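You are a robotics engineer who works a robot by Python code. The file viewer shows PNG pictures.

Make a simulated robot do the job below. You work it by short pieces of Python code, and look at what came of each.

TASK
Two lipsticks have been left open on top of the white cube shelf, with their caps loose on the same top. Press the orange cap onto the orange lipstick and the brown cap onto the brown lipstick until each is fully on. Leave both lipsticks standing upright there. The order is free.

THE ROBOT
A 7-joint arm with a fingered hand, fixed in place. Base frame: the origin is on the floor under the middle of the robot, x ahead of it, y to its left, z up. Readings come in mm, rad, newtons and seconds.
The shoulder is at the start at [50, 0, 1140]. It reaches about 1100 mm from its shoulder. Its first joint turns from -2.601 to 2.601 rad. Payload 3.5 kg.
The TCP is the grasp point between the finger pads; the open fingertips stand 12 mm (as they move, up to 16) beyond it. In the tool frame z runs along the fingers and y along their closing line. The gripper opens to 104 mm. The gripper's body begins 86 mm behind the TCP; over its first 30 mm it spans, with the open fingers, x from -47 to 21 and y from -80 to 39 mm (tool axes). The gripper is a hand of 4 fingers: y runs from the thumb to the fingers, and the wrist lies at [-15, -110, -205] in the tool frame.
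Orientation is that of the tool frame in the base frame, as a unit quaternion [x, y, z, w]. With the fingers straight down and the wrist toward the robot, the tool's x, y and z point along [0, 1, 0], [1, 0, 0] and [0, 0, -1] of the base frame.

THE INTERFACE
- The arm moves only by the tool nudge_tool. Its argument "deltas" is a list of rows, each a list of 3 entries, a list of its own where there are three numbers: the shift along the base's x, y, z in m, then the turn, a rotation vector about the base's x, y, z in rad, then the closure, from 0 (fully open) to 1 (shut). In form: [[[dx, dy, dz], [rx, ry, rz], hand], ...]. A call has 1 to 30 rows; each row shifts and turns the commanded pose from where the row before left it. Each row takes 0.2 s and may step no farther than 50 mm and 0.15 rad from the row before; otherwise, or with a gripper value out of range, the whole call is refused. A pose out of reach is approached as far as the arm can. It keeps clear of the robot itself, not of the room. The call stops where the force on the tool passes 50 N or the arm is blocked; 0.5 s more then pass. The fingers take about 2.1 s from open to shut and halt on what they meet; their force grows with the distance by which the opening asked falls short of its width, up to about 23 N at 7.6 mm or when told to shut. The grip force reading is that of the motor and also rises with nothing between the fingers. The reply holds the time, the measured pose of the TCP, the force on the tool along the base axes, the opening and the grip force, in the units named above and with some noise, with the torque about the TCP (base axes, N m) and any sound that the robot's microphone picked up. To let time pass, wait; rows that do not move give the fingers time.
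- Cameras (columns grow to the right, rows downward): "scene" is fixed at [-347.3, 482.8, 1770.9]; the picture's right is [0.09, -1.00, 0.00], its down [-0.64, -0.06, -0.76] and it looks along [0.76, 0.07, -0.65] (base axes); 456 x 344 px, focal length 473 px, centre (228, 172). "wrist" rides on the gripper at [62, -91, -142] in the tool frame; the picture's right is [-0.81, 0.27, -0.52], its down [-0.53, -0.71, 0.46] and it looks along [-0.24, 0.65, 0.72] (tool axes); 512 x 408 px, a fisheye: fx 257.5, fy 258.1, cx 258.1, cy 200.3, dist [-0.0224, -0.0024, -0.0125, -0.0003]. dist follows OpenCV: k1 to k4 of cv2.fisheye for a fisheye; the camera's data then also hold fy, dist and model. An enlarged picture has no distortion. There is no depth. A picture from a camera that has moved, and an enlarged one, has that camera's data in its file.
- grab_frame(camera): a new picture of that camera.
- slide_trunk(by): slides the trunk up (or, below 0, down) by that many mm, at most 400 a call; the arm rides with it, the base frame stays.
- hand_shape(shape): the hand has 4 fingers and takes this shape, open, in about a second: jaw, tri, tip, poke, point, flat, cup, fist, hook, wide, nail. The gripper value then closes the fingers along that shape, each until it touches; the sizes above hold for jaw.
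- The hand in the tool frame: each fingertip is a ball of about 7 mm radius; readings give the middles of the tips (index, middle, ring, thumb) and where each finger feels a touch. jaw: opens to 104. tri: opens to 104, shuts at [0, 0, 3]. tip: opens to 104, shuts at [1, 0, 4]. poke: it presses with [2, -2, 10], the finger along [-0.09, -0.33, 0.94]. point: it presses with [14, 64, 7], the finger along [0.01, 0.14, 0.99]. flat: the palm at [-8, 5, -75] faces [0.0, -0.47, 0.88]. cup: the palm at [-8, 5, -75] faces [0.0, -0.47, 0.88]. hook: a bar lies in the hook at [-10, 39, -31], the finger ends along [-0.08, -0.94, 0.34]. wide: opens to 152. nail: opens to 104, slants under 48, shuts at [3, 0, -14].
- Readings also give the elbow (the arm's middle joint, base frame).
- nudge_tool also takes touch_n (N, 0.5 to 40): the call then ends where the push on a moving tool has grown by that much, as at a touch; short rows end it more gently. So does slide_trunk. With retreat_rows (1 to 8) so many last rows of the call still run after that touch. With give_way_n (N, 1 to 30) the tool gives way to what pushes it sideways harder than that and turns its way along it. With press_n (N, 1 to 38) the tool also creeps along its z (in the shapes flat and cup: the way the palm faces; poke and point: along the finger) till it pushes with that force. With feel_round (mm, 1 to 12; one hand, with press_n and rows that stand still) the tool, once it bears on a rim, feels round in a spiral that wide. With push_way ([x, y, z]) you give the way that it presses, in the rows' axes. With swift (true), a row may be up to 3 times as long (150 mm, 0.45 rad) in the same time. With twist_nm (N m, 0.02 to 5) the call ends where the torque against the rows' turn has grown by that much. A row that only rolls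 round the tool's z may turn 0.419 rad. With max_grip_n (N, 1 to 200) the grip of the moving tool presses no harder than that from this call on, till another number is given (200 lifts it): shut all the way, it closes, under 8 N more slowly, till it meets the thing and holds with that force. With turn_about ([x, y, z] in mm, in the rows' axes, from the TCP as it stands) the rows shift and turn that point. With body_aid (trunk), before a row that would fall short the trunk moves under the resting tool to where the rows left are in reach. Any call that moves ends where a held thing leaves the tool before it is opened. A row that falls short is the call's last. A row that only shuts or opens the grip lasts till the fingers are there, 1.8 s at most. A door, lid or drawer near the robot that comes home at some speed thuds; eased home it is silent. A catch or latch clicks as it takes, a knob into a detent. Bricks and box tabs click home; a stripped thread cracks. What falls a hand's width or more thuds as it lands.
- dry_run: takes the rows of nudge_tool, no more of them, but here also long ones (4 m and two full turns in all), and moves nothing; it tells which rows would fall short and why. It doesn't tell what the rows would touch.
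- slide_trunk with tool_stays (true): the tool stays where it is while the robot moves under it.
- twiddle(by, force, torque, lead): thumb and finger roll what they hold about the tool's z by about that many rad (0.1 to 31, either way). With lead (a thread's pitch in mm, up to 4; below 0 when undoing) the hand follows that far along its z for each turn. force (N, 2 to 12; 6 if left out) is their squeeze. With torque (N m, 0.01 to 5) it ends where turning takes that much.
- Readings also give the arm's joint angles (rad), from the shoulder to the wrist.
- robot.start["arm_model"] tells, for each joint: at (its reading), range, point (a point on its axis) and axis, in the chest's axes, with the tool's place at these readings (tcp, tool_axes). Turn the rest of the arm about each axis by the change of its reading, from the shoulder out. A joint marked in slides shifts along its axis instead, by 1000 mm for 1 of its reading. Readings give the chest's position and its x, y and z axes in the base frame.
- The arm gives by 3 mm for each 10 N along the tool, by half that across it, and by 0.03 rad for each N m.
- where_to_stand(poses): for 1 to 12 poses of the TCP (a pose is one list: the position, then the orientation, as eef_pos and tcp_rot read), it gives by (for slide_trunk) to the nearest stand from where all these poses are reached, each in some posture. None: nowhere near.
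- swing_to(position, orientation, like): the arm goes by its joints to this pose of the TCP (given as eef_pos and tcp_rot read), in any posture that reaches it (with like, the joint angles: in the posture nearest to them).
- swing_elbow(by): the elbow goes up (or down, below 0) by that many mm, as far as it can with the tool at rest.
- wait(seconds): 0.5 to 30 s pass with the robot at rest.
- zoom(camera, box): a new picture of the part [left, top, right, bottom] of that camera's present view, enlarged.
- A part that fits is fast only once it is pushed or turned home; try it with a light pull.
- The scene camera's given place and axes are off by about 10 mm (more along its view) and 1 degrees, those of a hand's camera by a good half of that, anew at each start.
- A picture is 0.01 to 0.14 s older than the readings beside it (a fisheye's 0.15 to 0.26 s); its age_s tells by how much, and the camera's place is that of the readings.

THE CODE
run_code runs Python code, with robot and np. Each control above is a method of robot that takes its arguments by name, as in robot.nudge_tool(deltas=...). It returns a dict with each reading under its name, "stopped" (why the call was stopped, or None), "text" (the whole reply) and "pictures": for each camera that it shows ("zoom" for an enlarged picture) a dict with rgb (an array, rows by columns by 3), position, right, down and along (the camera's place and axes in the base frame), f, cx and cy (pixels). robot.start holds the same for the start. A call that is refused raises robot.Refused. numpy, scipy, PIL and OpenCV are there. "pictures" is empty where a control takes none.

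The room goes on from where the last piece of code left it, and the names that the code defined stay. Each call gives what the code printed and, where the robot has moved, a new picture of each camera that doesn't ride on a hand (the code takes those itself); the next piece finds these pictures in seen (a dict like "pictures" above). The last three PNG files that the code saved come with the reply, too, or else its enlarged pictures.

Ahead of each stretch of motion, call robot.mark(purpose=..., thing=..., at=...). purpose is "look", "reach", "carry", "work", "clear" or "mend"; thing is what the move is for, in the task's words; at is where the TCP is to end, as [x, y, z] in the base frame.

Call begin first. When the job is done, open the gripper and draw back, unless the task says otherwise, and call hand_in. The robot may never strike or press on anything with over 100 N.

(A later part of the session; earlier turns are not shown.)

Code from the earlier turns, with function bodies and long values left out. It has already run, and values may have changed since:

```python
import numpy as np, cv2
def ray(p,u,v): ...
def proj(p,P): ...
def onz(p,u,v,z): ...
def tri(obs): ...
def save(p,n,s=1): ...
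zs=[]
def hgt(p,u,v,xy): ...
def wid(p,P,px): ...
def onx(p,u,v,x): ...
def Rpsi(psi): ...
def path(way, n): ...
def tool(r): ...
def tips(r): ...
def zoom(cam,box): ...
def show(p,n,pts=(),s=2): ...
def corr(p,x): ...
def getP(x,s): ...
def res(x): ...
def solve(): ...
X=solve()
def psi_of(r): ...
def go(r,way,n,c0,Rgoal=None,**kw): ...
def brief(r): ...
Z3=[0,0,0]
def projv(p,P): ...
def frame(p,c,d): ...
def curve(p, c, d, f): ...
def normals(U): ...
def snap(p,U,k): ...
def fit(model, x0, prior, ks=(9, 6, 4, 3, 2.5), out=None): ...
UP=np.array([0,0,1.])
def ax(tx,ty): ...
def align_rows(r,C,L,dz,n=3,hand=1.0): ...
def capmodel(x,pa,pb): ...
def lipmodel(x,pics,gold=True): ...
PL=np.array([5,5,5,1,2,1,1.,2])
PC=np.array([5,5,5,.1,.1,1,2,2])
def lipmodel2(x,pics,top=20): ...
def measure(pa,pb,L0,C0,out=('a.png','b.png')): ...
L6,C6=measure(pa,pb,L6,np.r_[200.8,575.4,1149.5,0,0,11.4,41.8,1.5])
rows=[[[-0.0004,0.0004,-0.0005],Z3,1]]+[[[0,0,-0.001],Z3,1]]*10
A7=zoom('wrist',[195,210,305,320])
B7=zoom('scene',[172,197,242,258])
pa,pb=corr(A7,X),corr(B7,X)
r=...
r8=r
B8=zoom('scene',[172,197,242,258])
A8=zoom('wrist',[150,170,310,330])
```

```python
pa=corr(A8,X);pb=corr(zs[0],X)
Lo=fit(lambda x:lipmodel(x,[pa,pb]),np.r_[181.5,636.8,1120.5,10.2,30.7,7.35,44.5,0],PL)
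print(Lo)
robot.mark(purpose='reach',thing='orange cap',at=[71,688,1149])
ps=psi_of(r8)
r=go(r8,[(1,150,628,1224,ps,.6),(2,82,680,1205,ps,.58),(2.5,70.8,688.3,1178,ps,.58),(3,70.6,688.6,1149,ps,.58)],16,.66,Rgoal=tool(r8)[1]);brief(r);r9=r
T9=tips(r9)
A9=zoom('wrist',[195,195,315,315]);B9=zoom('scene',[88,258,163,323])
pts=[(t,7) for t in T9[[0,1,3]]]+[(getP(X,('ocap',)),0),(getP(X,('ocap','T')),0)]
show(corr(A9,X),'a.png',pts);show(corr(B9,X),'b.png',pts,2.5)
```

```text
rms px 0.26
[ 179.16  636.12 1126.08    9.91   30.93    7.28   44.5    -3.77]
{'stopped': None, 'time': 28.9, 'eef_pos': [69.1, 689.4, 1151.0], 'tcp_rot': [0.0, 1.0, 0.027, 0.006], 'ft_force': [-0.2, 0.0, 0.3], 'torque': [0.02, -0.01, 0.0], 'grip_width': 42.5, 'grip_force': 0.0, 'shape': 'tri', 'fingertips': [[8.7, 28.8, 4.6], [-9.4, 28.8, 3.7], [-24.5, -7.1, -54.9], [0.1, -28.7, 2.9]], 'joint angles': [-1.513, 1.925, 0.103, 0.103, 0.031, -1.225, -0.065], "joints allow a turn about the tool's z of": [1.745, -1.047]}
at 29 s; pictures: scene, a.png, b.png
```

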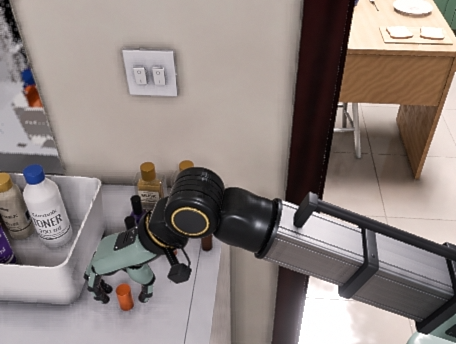

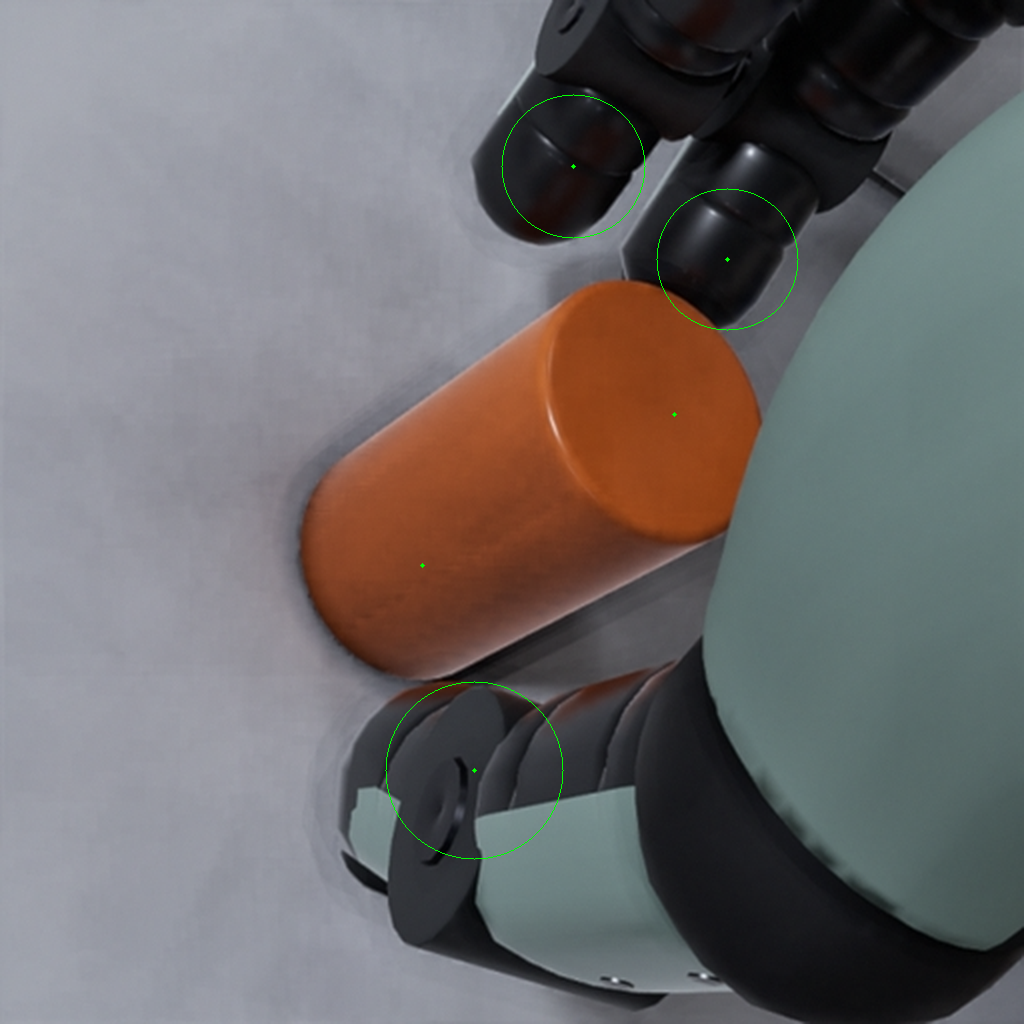

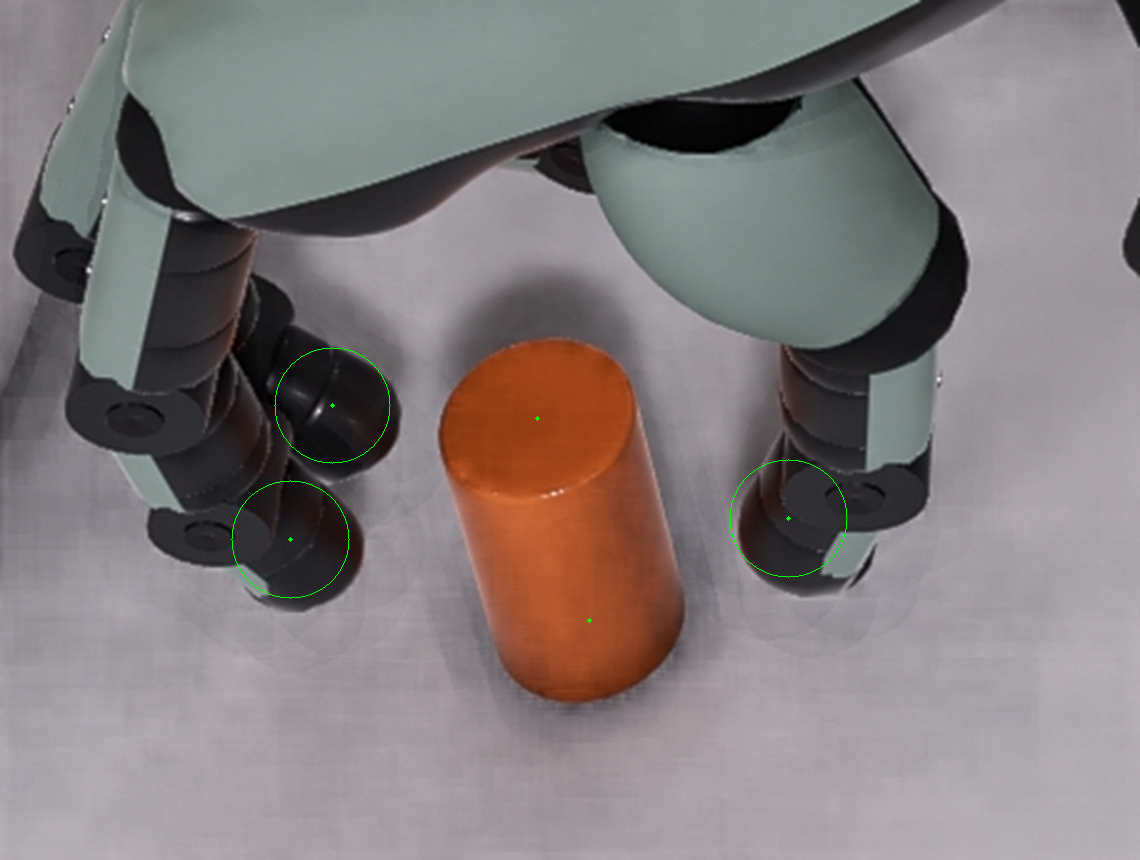

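```python
r=robot.nudge_tool(deltas=[[[0.0017,-0.0003,-0.001],Z3,0.63],[Z3,Z3,0.69],[Z3,Z3,0.74],[Z3,Z3,0.78],[Z3,Z3,1.0]]);brief(r);r10=r
A10=zoom('wrist',[195,195,315,315]);B10=zoom('scene',[88,258,163,323])
pa,pb=corr(A10,X),corr(B10,X)
ct=tri([(pa,637/2,407/2),(pb,538/2.5,418/2.5)]);print(ct)
save(A10,'a.png',2);save(B10,'b.png',2.5)
```

```text
{'stopped': None, 'time': 31.3, 'eef_pos': [69.8, 689.8, 1149.4], 'tcp_rot': [0.0, 1.0, 0.027, 0.006], 'ft_force': [-0.6, 0.5, 0.0], 'mean force': [-0.01, 0.08, 0.29], 'torque': [0.01, 0.05, 0.01], 'grip_width': 20.6, 'grip_force': 9.2, 'shape': 'tri', 'fingertips': [[7.4, 19.6, 3.6], [-9.1, 12.9, 3.7], [-24.5, -7.1, -54.9], [-0.5, -19.5, 2.9]], 'touch': [None, [-6.3, 7.9, 2.9], None, [0.1, -13.2, 2.3]], 'joint angles': [-1.511, 1.923, 0.101, 0.101, 0.033, -1.223, -0.066], "joints allow a turn about the tool's z of": [1.745, -1.047]}
(array([  69.99,  689.07, 1160.68]), [array([ 4.2, -0.3]), array([0.4, 2.4])])
at 31 s; pictures: scene, a.png, b.png
```

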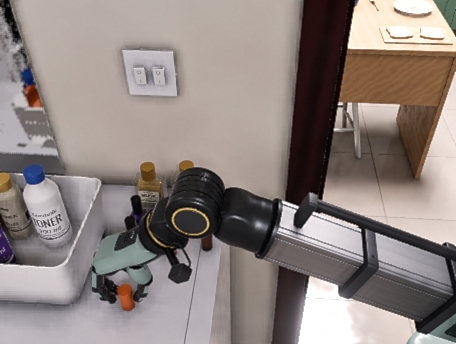

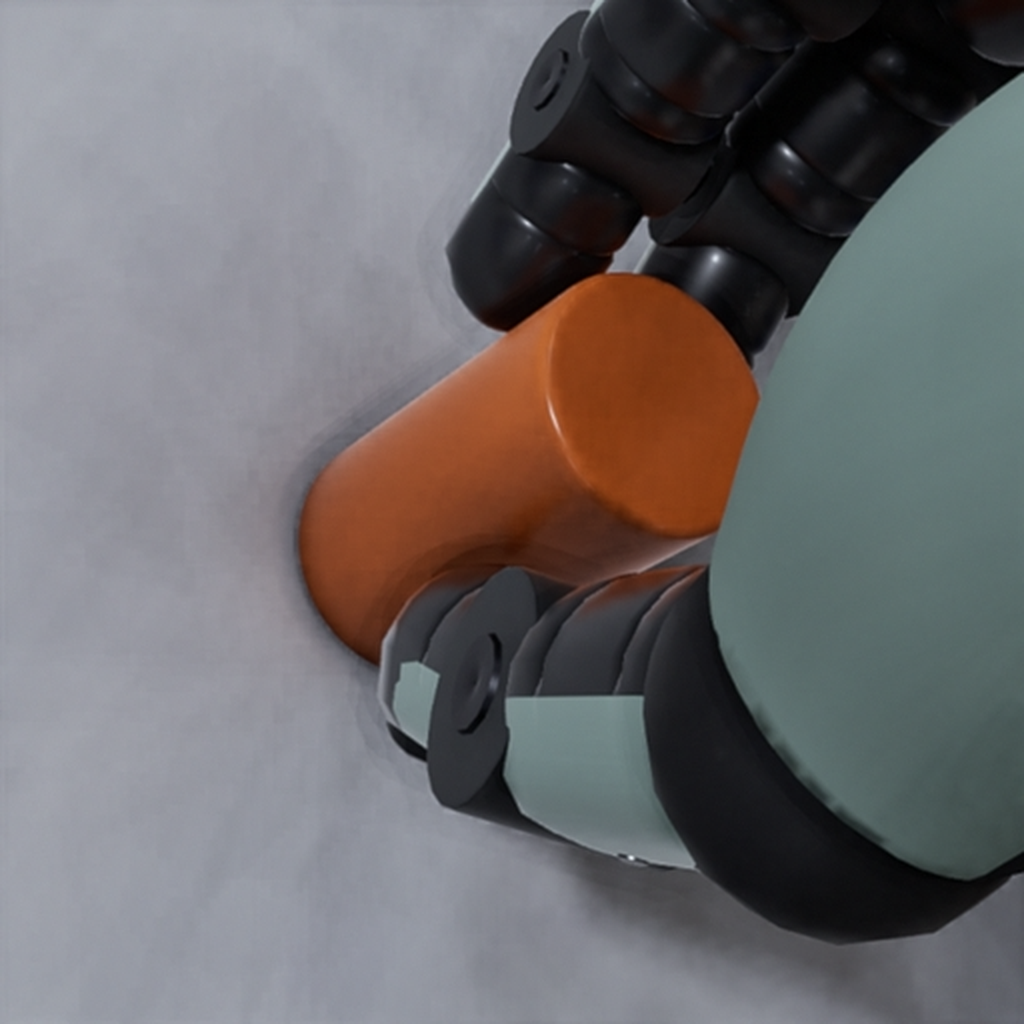

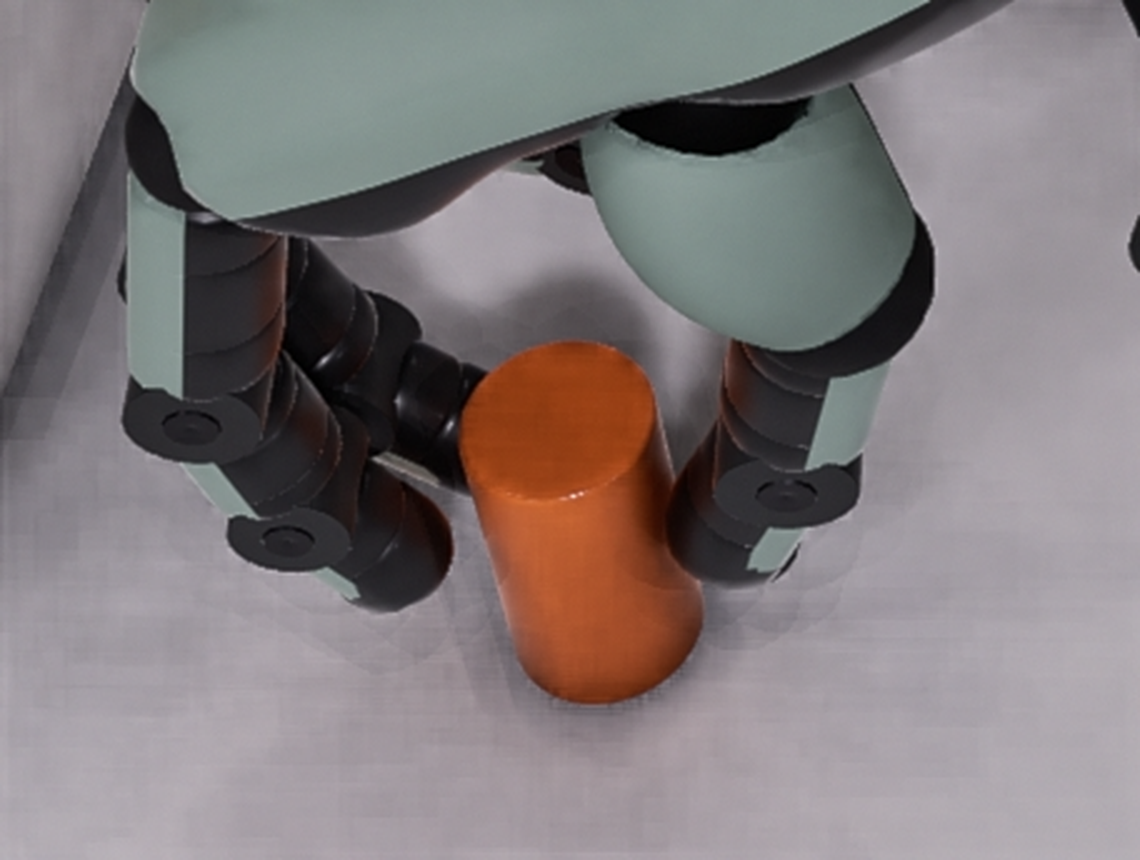

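```python
r=robot.nudge_tool(deltas=[[Z3,Z3,1.0]]*3);brief(r);r10=r
A10=zoom('wrist',[195,195,315,315]);B10=zoom('scene',[88,258,163,323])
save(A10,'a.png',2);save(B10,'b.png',2.5)
```

```text
{'stopped': None, 'time': 32.3, 'eef_pos': [69.8, 689.8, 1149.2], 'tcp_rot': [0.0, 1.0, 0.027, 0.006], 'ft_force': [0.1, -0.8, 1.0], 'mean force': [0.16, -0.06, 0.39], 'torque': [-0.02, 0.01, 0.02], 'grip_width': 16.7, 'grip_force': 16.2, 'shape': 'tri', 'fingertips': [[7.8, 15.6, 2.7], [-10.0, 13.5, 4.1], [-25.2, -6.4, -64.5], [0.3, -14.9, 3.6]], 'touch': [[4.9, 11.0, 2.9], [-6.8, 8.9, 4.1], None, [0.7, -10.4, 3.7]], 'joint angles': [-1.511, 1.923, 0.101, 0.101, 0.033, -1.223, -0.066], "joints allow a turn about the tool's z of": [1.745, -1.047]}
at 32 s; pictures: scene, a.png, b.png
```

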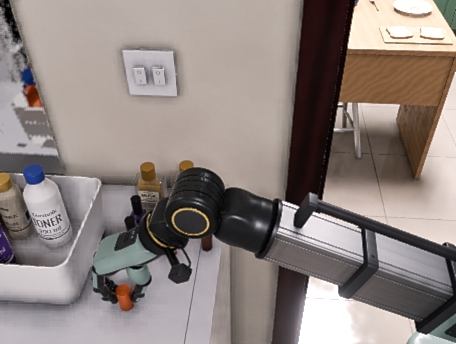

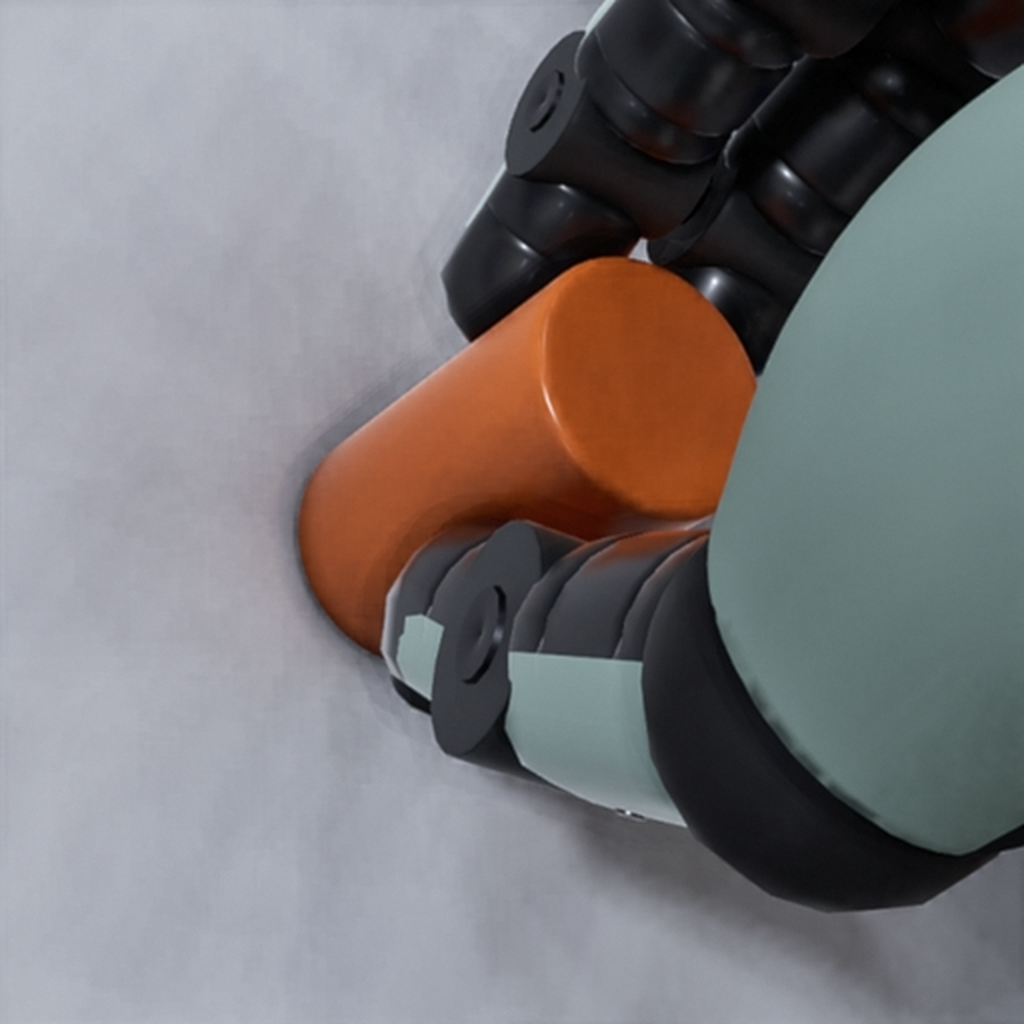

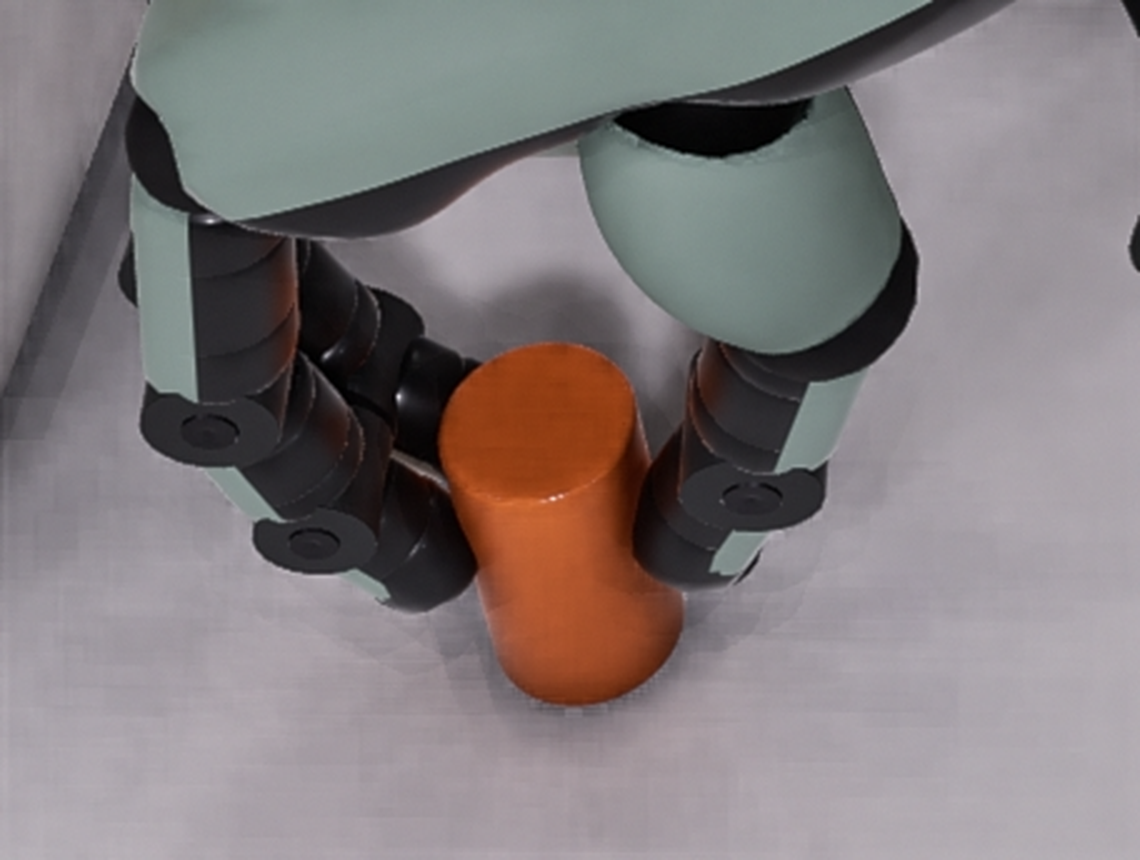

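```python
robot.mark(purpose='carry',thing='orange cap',at=[181,635,1220])
ps=psi_of(r10)
r=go(r10,[(0.8,74,687,1190,ps,1),(1.5,108,670,1225,ps,1),(2.4,167,642,1229,ps,1),(3,181,635.3,1220,ps,1)],14,1,Rgoal=tool(r10)[1]);brief(r);r11=r
A11=zoom('wrist',[185,220,295,330]);B11=zoom('scene',[132,198,210,264])
pa,pb=corr(A11,X),corr(B11,X)
save(A11,'a.png',2);save(B11,'b.png',2)
```

```text
{'stopped': None, 'time': 35.5, 'eef_pos': [182.3, 634.9, 1219.8], 'tcp_rot': [-0.001, 1.0, 0.027, 0.007], 'ft_force': [0.0, -0.8, -0.8], 'torque': [0.0, 0.0, 0.01], 'grip_width': 16.7, 'grip_force': 15.9, 'shape': 'tri', 'fingertips': [[7.8, 15.6, 2.7], [-8.9, 14.0, 3.9], [-25.1, -4.0, -65.0], [-0.6, -15.3, 2.7]], 'touch': [[5.9, 11.9, 3.7], [-7.2, 10.3, 3.4], None, [-1.6, -10.0, 2.6]], 'joint angles': [-1.292, 2.054, 0.101, 0.101, 0.175, -1.374, -0.258], "joints allow a turn about the tool's z of": [1.745, -0.873]}
at 35 s; pictures: scene, a.png, b.png
```

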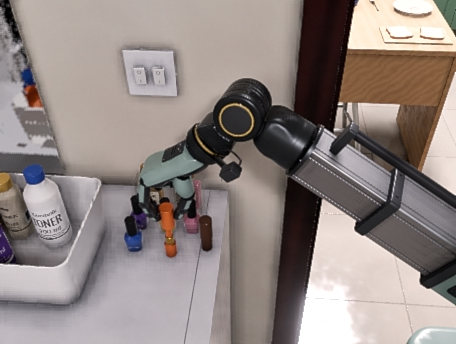

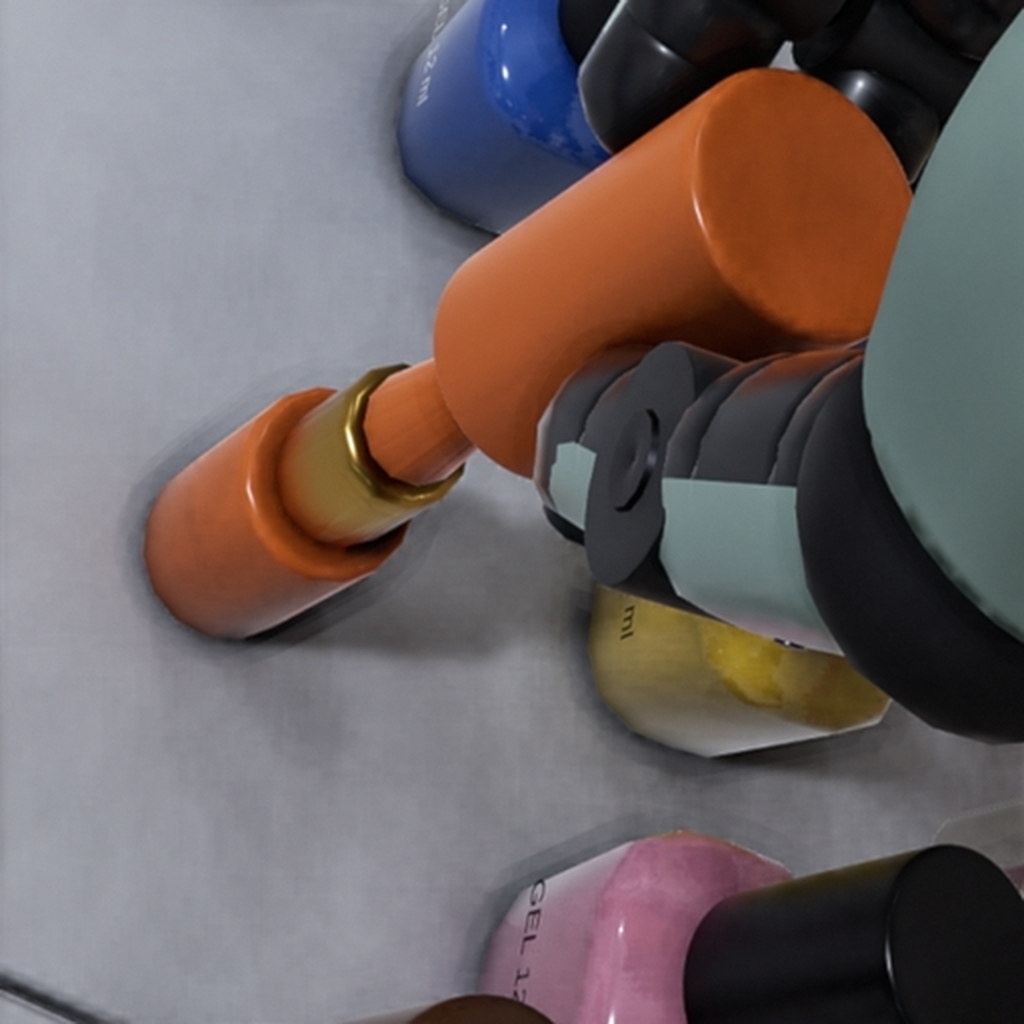

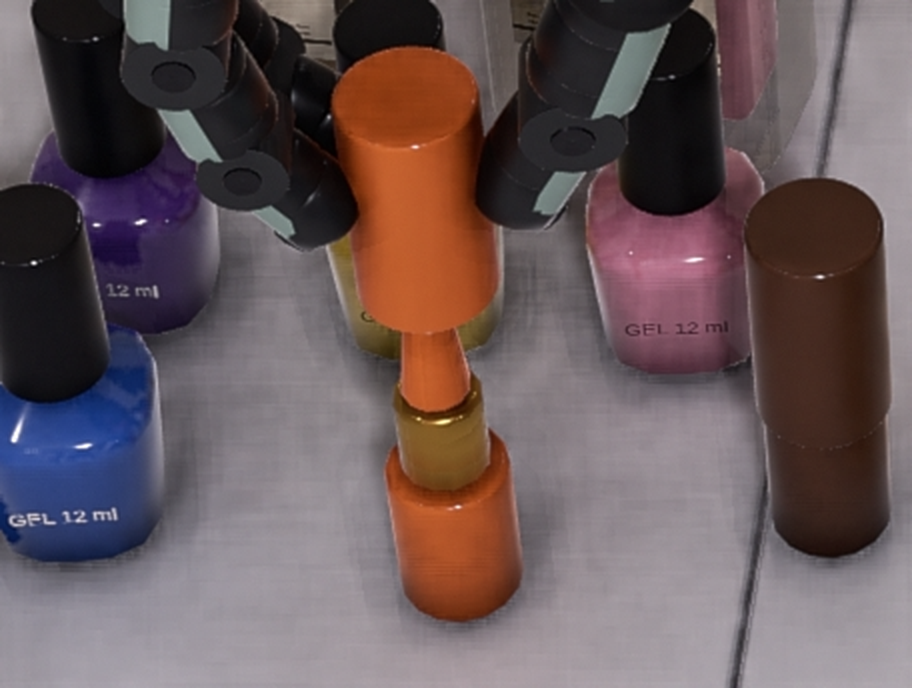

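```python
def capmodel(x,pa,pb):
    c=np.array(x[:3]);d=ax(x[3],x[4]);r_,h=x[5:7];c2=c+x[7]*UP
    return [(pa,c,d,('s',r_,2,38,-1)),(pa,c,d,('r',r_,0.3,-80,35)),(pa,c,d,('r',r_-.2,h-.2,-180,-100)),
            (pb,c2,d,('s',r_,2,12,1)),(pb,c2,d,('s',r_,2,10,-1)),(pb,c2,d,('s',r_,32,39,-1)),(pb,c2,d,('r',r_,0.3,-80,80)),(pb,c2,d,('r',r_-.2,h-.2,95,265))]
lb=tri([(pa,222/2,555/2),(pb,461/2,566/2)])[0]
Lo2=fit(lambda x:lipmodel(x,[pa,pb]),np.r_[lb,10.1,30.7,7.35,44.5,0],PL,out=['c.png','d.png'])
ct=tri([(pa,805/2,205/2),(pb,406/2,97/2)])[0];cb=tri([(pa,540/2,362/2),(pb,429/2,283/2)])[0];dd=ct-cb
Co=fit(lambda x:capmodel(x,pa,pb),np.r_[cb,dd[0]/dd[2],dd[1]/dd[2],11.3,41.8,0],PC,out=['a.png','b.png'])
print(Lo2,Co,np.degrees(Co[3:5]),Co[:3]-Lo2[:3],Co[7]-Lo2[7])
```

```text
rms px 0.49
rms px 0.23
[ 179.02  636.01 1124.01   10.15   30.61    7.18   44.5    -1.22] [ 179.62  635.61 1196.17    0.01   -0.     11.4    41.4    -1.03] [ 0.61 -0.19] [ 0.6  -0.39 72.16] 0.1926543386907904
at 35 s; pictures: d.png, a.png, b.png
```

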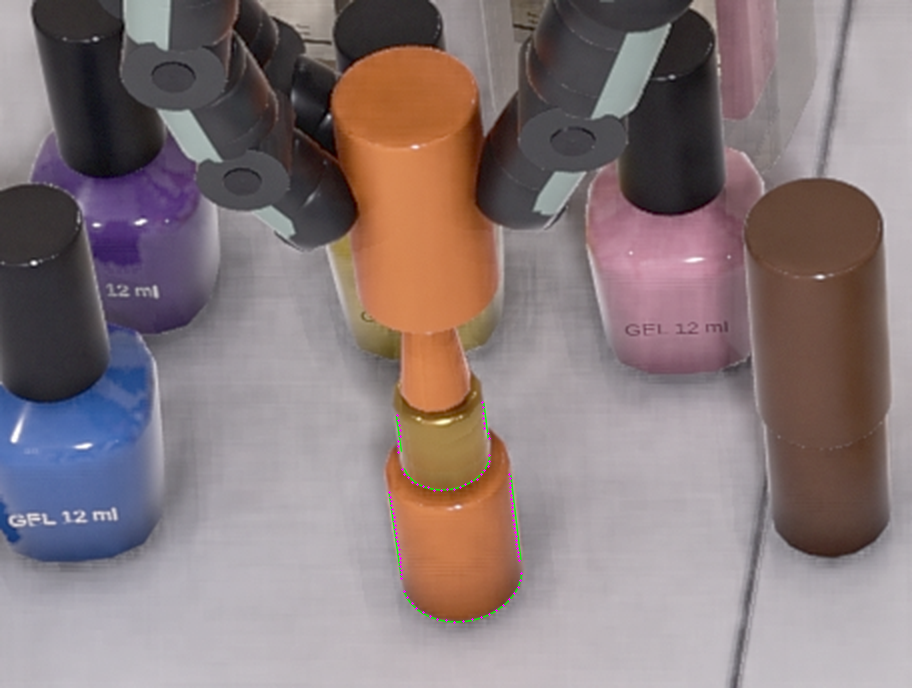

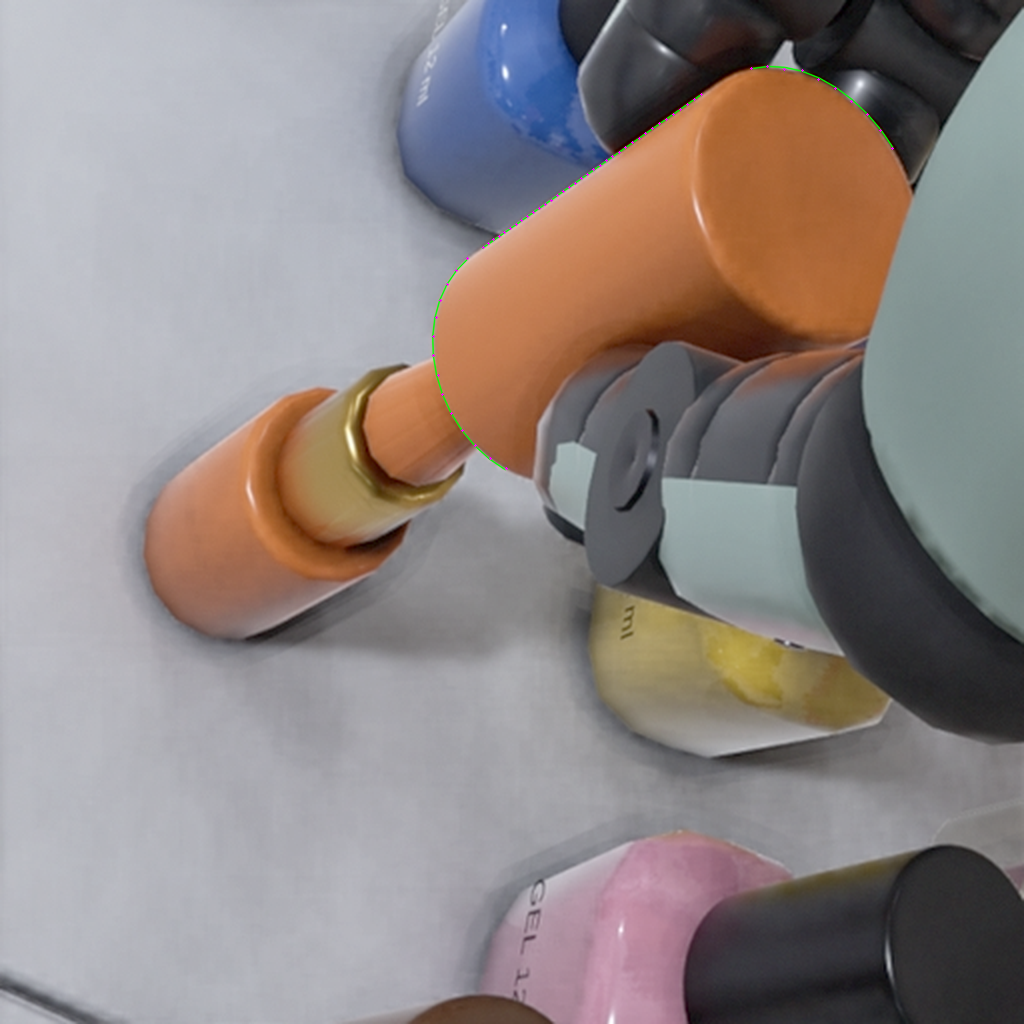

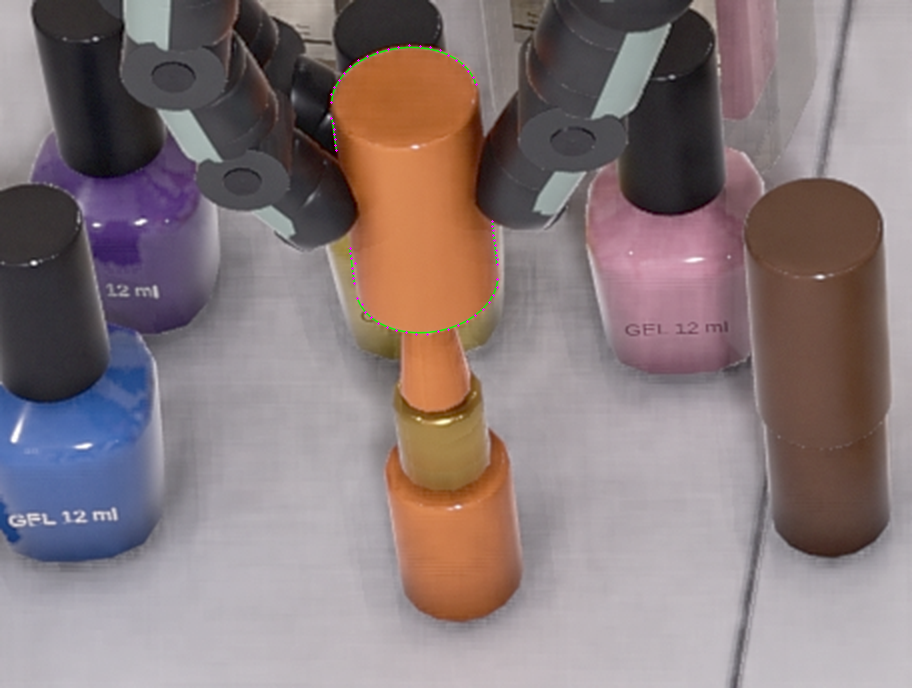

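```python
robot.mark(purpose='work',thing='orange cap onto orange lipstick',at=[181.5,635.5,1177])
rows=[[[-0.0004,0.0003,-0.004],[0,-0.003,0],1]]*2+[[[0,0,-0.004],Z3,1]]*3+[[[0,0,-0.003],Z3,1]]*5+[[[0,0,-0.002],Z3,1]]*5
r=robot.nudge_tool(deltas=rows,touch_n=3);print(r['text']);r12=r
A12=zoom('wrist',[195,210,305,320]);B12=zoom('scene',[132,198,210,264])
pa,pb=corr(A12,X),corr(B12,X)
save(A12,'a.png',2);save(B12,'b.png',2)
```

```text
time: 39.1
eef_pos: [182.0, 634.8, 1177.6]
tcp_rot: [-0.001, 1.0, 0.027, 0.006]
ft_force: [-0.3, 0.0, 1.1]
torque: [0.02, -0.02, 0.01]
grip_width: 16.4
grip_force: 19.9
shape: tri
fingertips: [[8.4, 14.6, 3.1], [-8.9, 14.0, 3.9], [-25.1, -4.0, -65.0], [-0.2, -14.9, 2.8]]
touch: [[7.7, 11.0, 3.4], [-6.4, 9.3, 4.5], -, [-0.1, -9.7, 1.6]]
joint angles: [-1.295, 1.99, 0.093, 0.093, 0.175, -1.311, -0.267]
elbow: [170.1, 425.5, 1337.6]
joints allow a turn about the tool's z of: [1.92, -0.873]
trunk travel left (down, up): [-625.0, 85.0]
chest position: [-1.4, 1.8, 1139.0]
chest axes: [[1.0, 0.0, 0.0009], [0.0, 1.0, -0.0011], [-0.0009, 0.0011, 1.0]]
stopped in row 15: the force on the tool changed by as much as was asked; the commanded pose now lies on the row's line, as far along as the tool got
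at 39 s; pictures: scene, a.png, b.png
```

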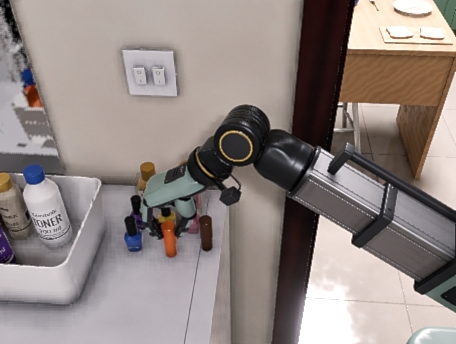

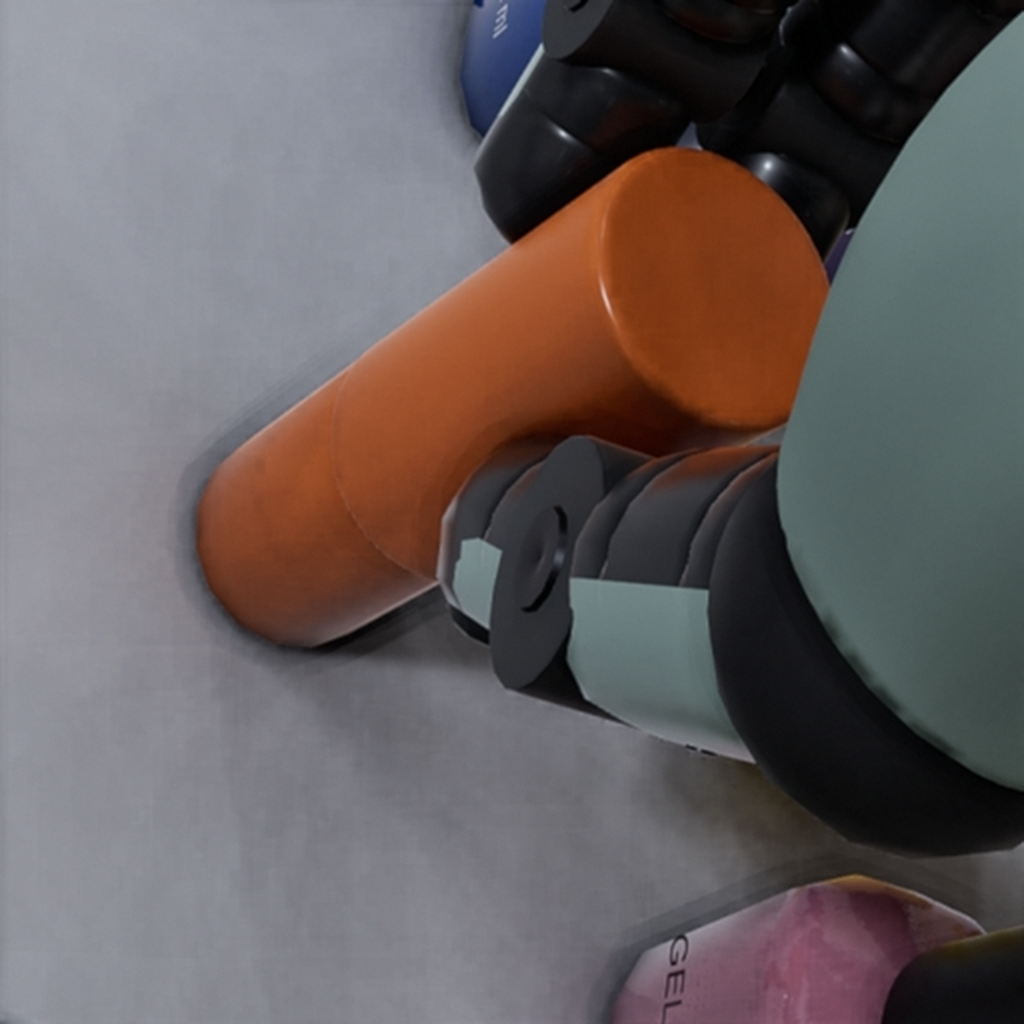

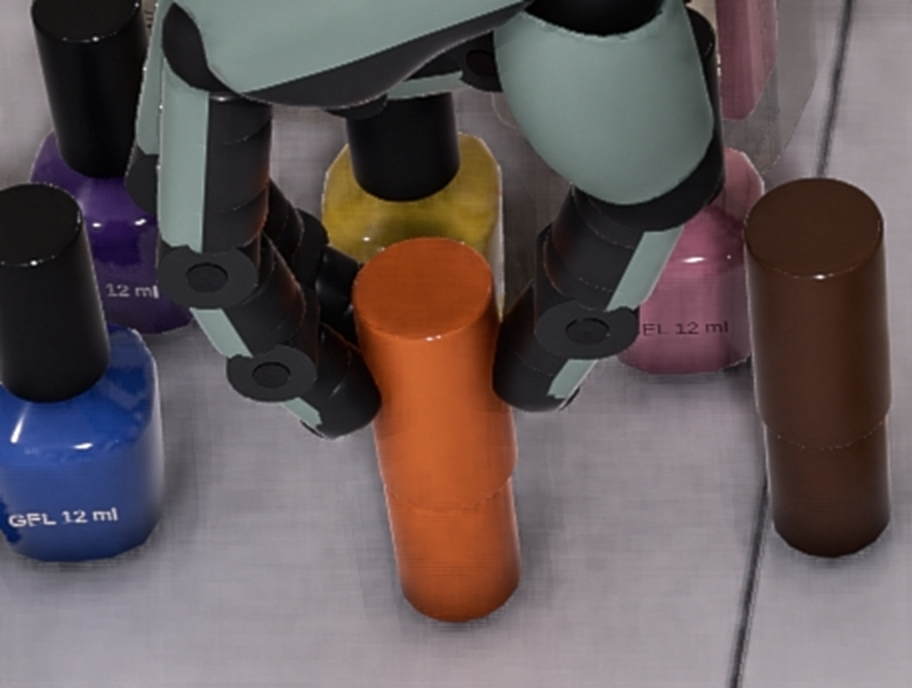

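```python
rows=[[[-0.0002,0.0002,-0.001],Z3,1]]+[[[0,0,-0.001],Z3,1]]*10
r=robot.nudge_tool(deltas=rows,touch_n=15);print(r['text']);r13=r
A13=zoom('wrist',[195,210,305,320]);B13=zoom('scene',[132,198,210,264])
save(A13,'a.png',2);save(B13,'b.png',2)
```

```text
time: 41.6
eef_pos: [181.6, 635.0, 1177.1]
tcp_rot: [-0.002, 1.0, 0.028, 0.006]
ft_force: [0.1, 0.6, 3.5]
torque: [-0.02, 0.02, 0.02]
grip_width: 16.9
grip_force: 22.6
shape: tri
fingertips: [[8.0, 14.8, 3.6], [-7.4, 13.1, 3.6], [-25.1, -4.0, -65.0], [-0.2, -14.9, 2.8]]
touch: [[6.1, 10.8, 3.0], [-6.1, 9.7, 4.2], -, [0.1, -10.0, 1.6]]
joint angles: [-1.295, 1.99, 0.093, 0.093, 0.176, -1.309, -0.267]
elbow: [168.2, 425.1, 1336.0]
joints allow a turn about the tool's z of: [1.92, -0.873]
trunk travel left (down, up): [-625.0, 85.0]
chest position: [-1.5, 1.6, 1138.9]
chest axes: [[1.0, 0.0, 0.001], [0.0, 1.0, -0.0009], [-0.001, 0.0009, 1.0]]
heard: snap
stopped in row 10: the force on the tool changed by as much as was asked; the commanded pose now lies on the row's line, as far along as the tool got
at 42 s; pictures: scene, a.png, b.png
```

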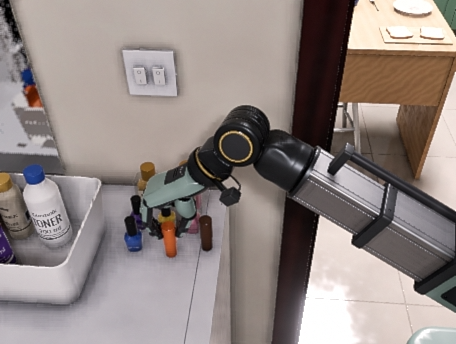

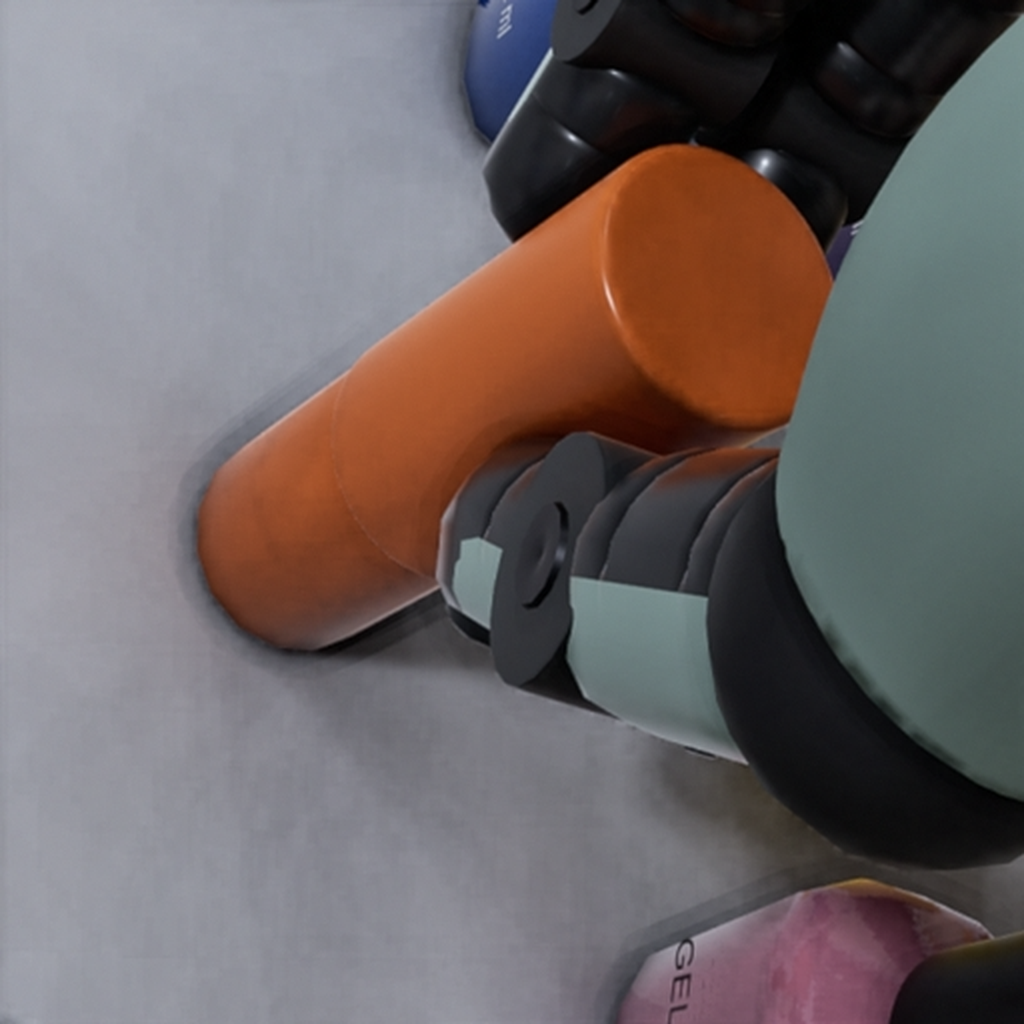

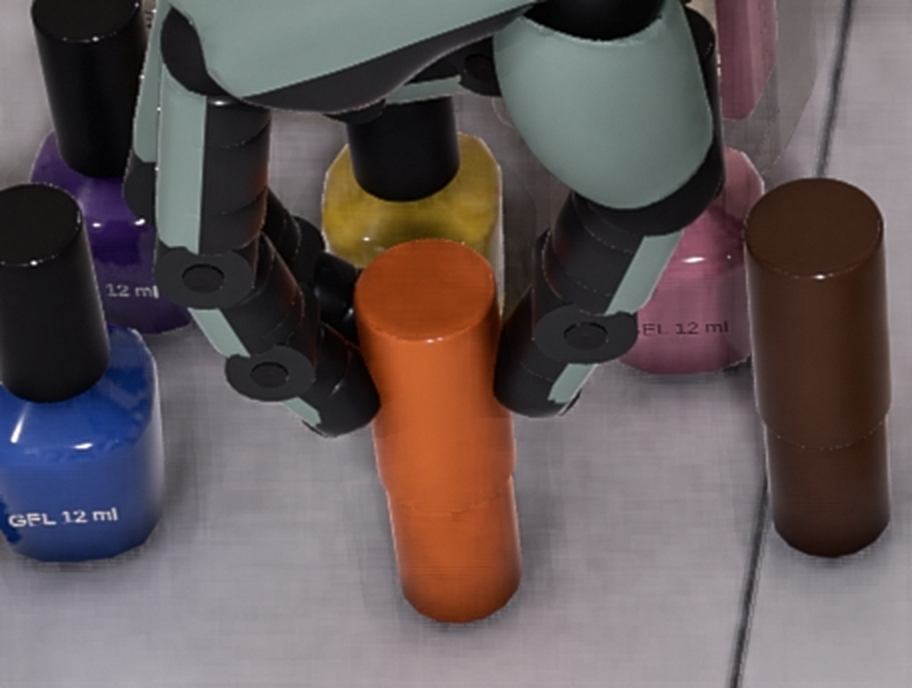

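```python
robot.mark(purpose='clear',thing='orange lipstick',at=[135,555,1295])
rows=[[[0,0,0.0005],Z3,0.8],[Z3,Z3,0.68],[[0,0,0.006],Z3,0.68],[[0,0,0.016],Z3,0.68],[[0,0,0.022],Z3,0.66],
      [[-0.004,-0.006,0.022],Z3,0.55],[[-0.009,-0.015,0.019],Z3,0.4],[[-0.012,-0.021,0.014],Z3,0.25],[[-0.011,-0.02,0.01],Z3,0.12],[[-0.007,-0.012,0.006],Z3,0.0],[[-0.003,-0.006,0.003],Z3,0.0]]
r=robot.nudge_tool(deltas=rows);print(r['text']);r14=r
B14=zoom('scene',[150,205,226,263]);save(B14,'b.png',2.5)
A14=zoom('wrist',[170,130,330,290]);save(A14,'a.png',2)
```

```text
time: 45.7
eef_pos: [134.2, 555.8, 1293.1]
tcp_rot: [-0.001, 1.0, 0.027, 0.005]
ft_force: [-0.8, 0.2, -0.5]
torque: [-0.02, -0.03, 0.01]
grip_width: 92.1
grip_force: 0.1
shape: tri
fingertips: [[8.5, 53.8, 4.2], [-9.1, 54.0, 4.4], [-24.7, -7.3, -54.8], [0.1, -55.0, 3.7]]
joint angles: [-1.346, 2.243, 0.084, 0.084, 0.136, -1.553, -0.183]
elbow: [130.2, 356.8, 1430.7]
joints allow a turn about the tool's z of: [1.571, -0.873]
trunk travel left (down, up): [-625.0, 85.0]
chest position: [-1.5, 1.8, 1139.1]
chest axes: [[1.0, 0.0, 0.001], [0.0, 1.0, -0.0011], [-0.001, 0.0011, 1.0]]
at 46 s; pictures: scene, b.png, a.png
```

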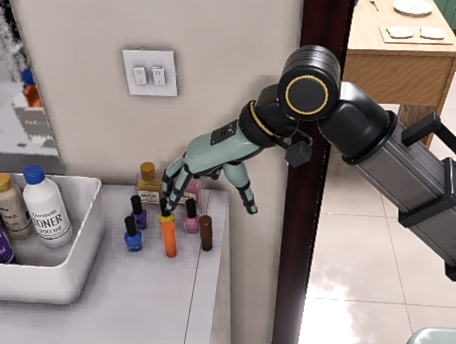

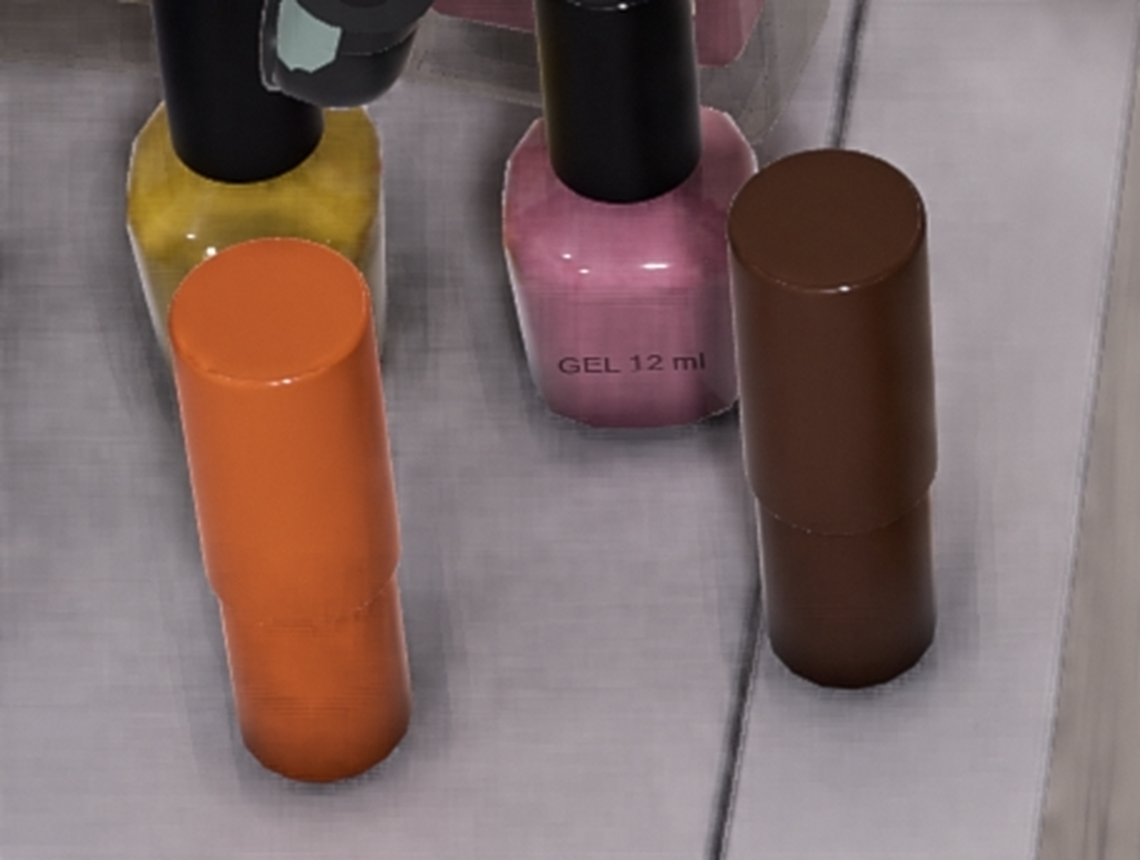

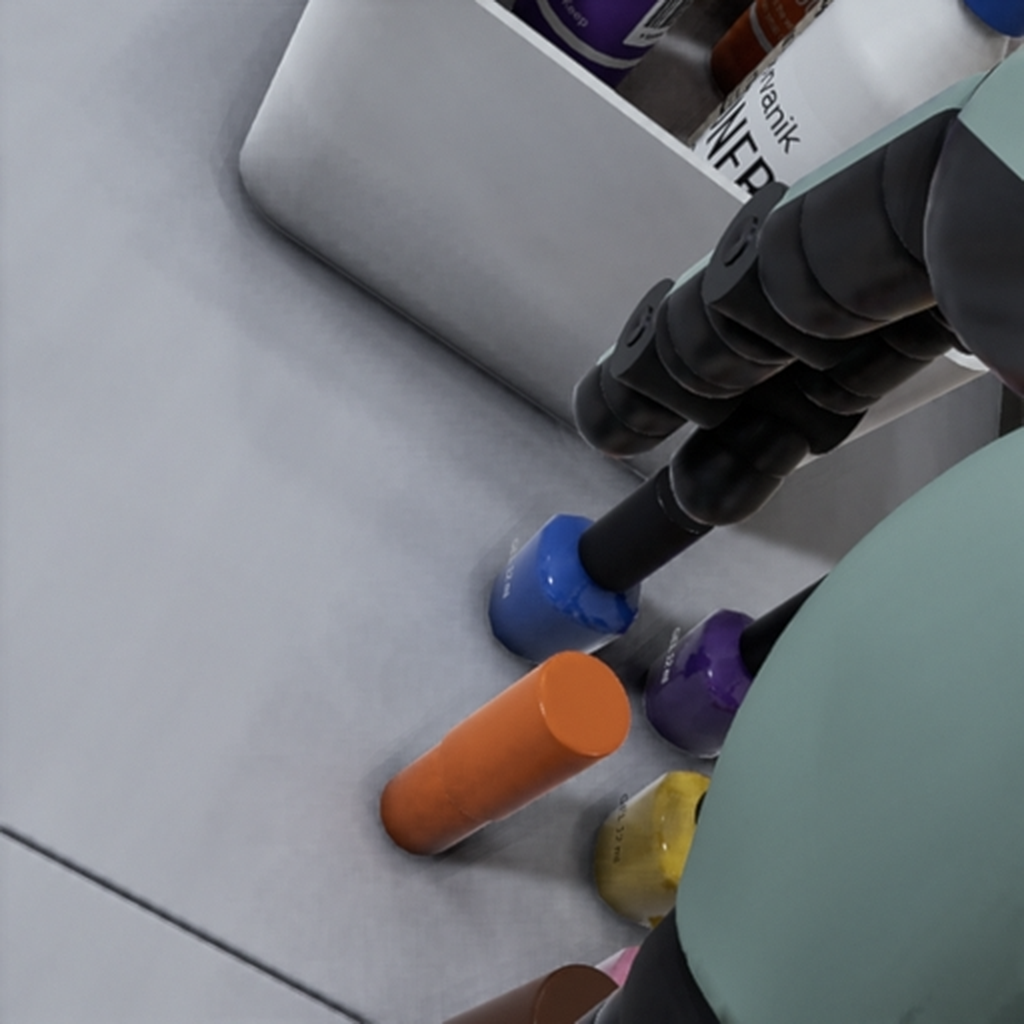

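Request:
hand_in()

```text
Handed in.
```

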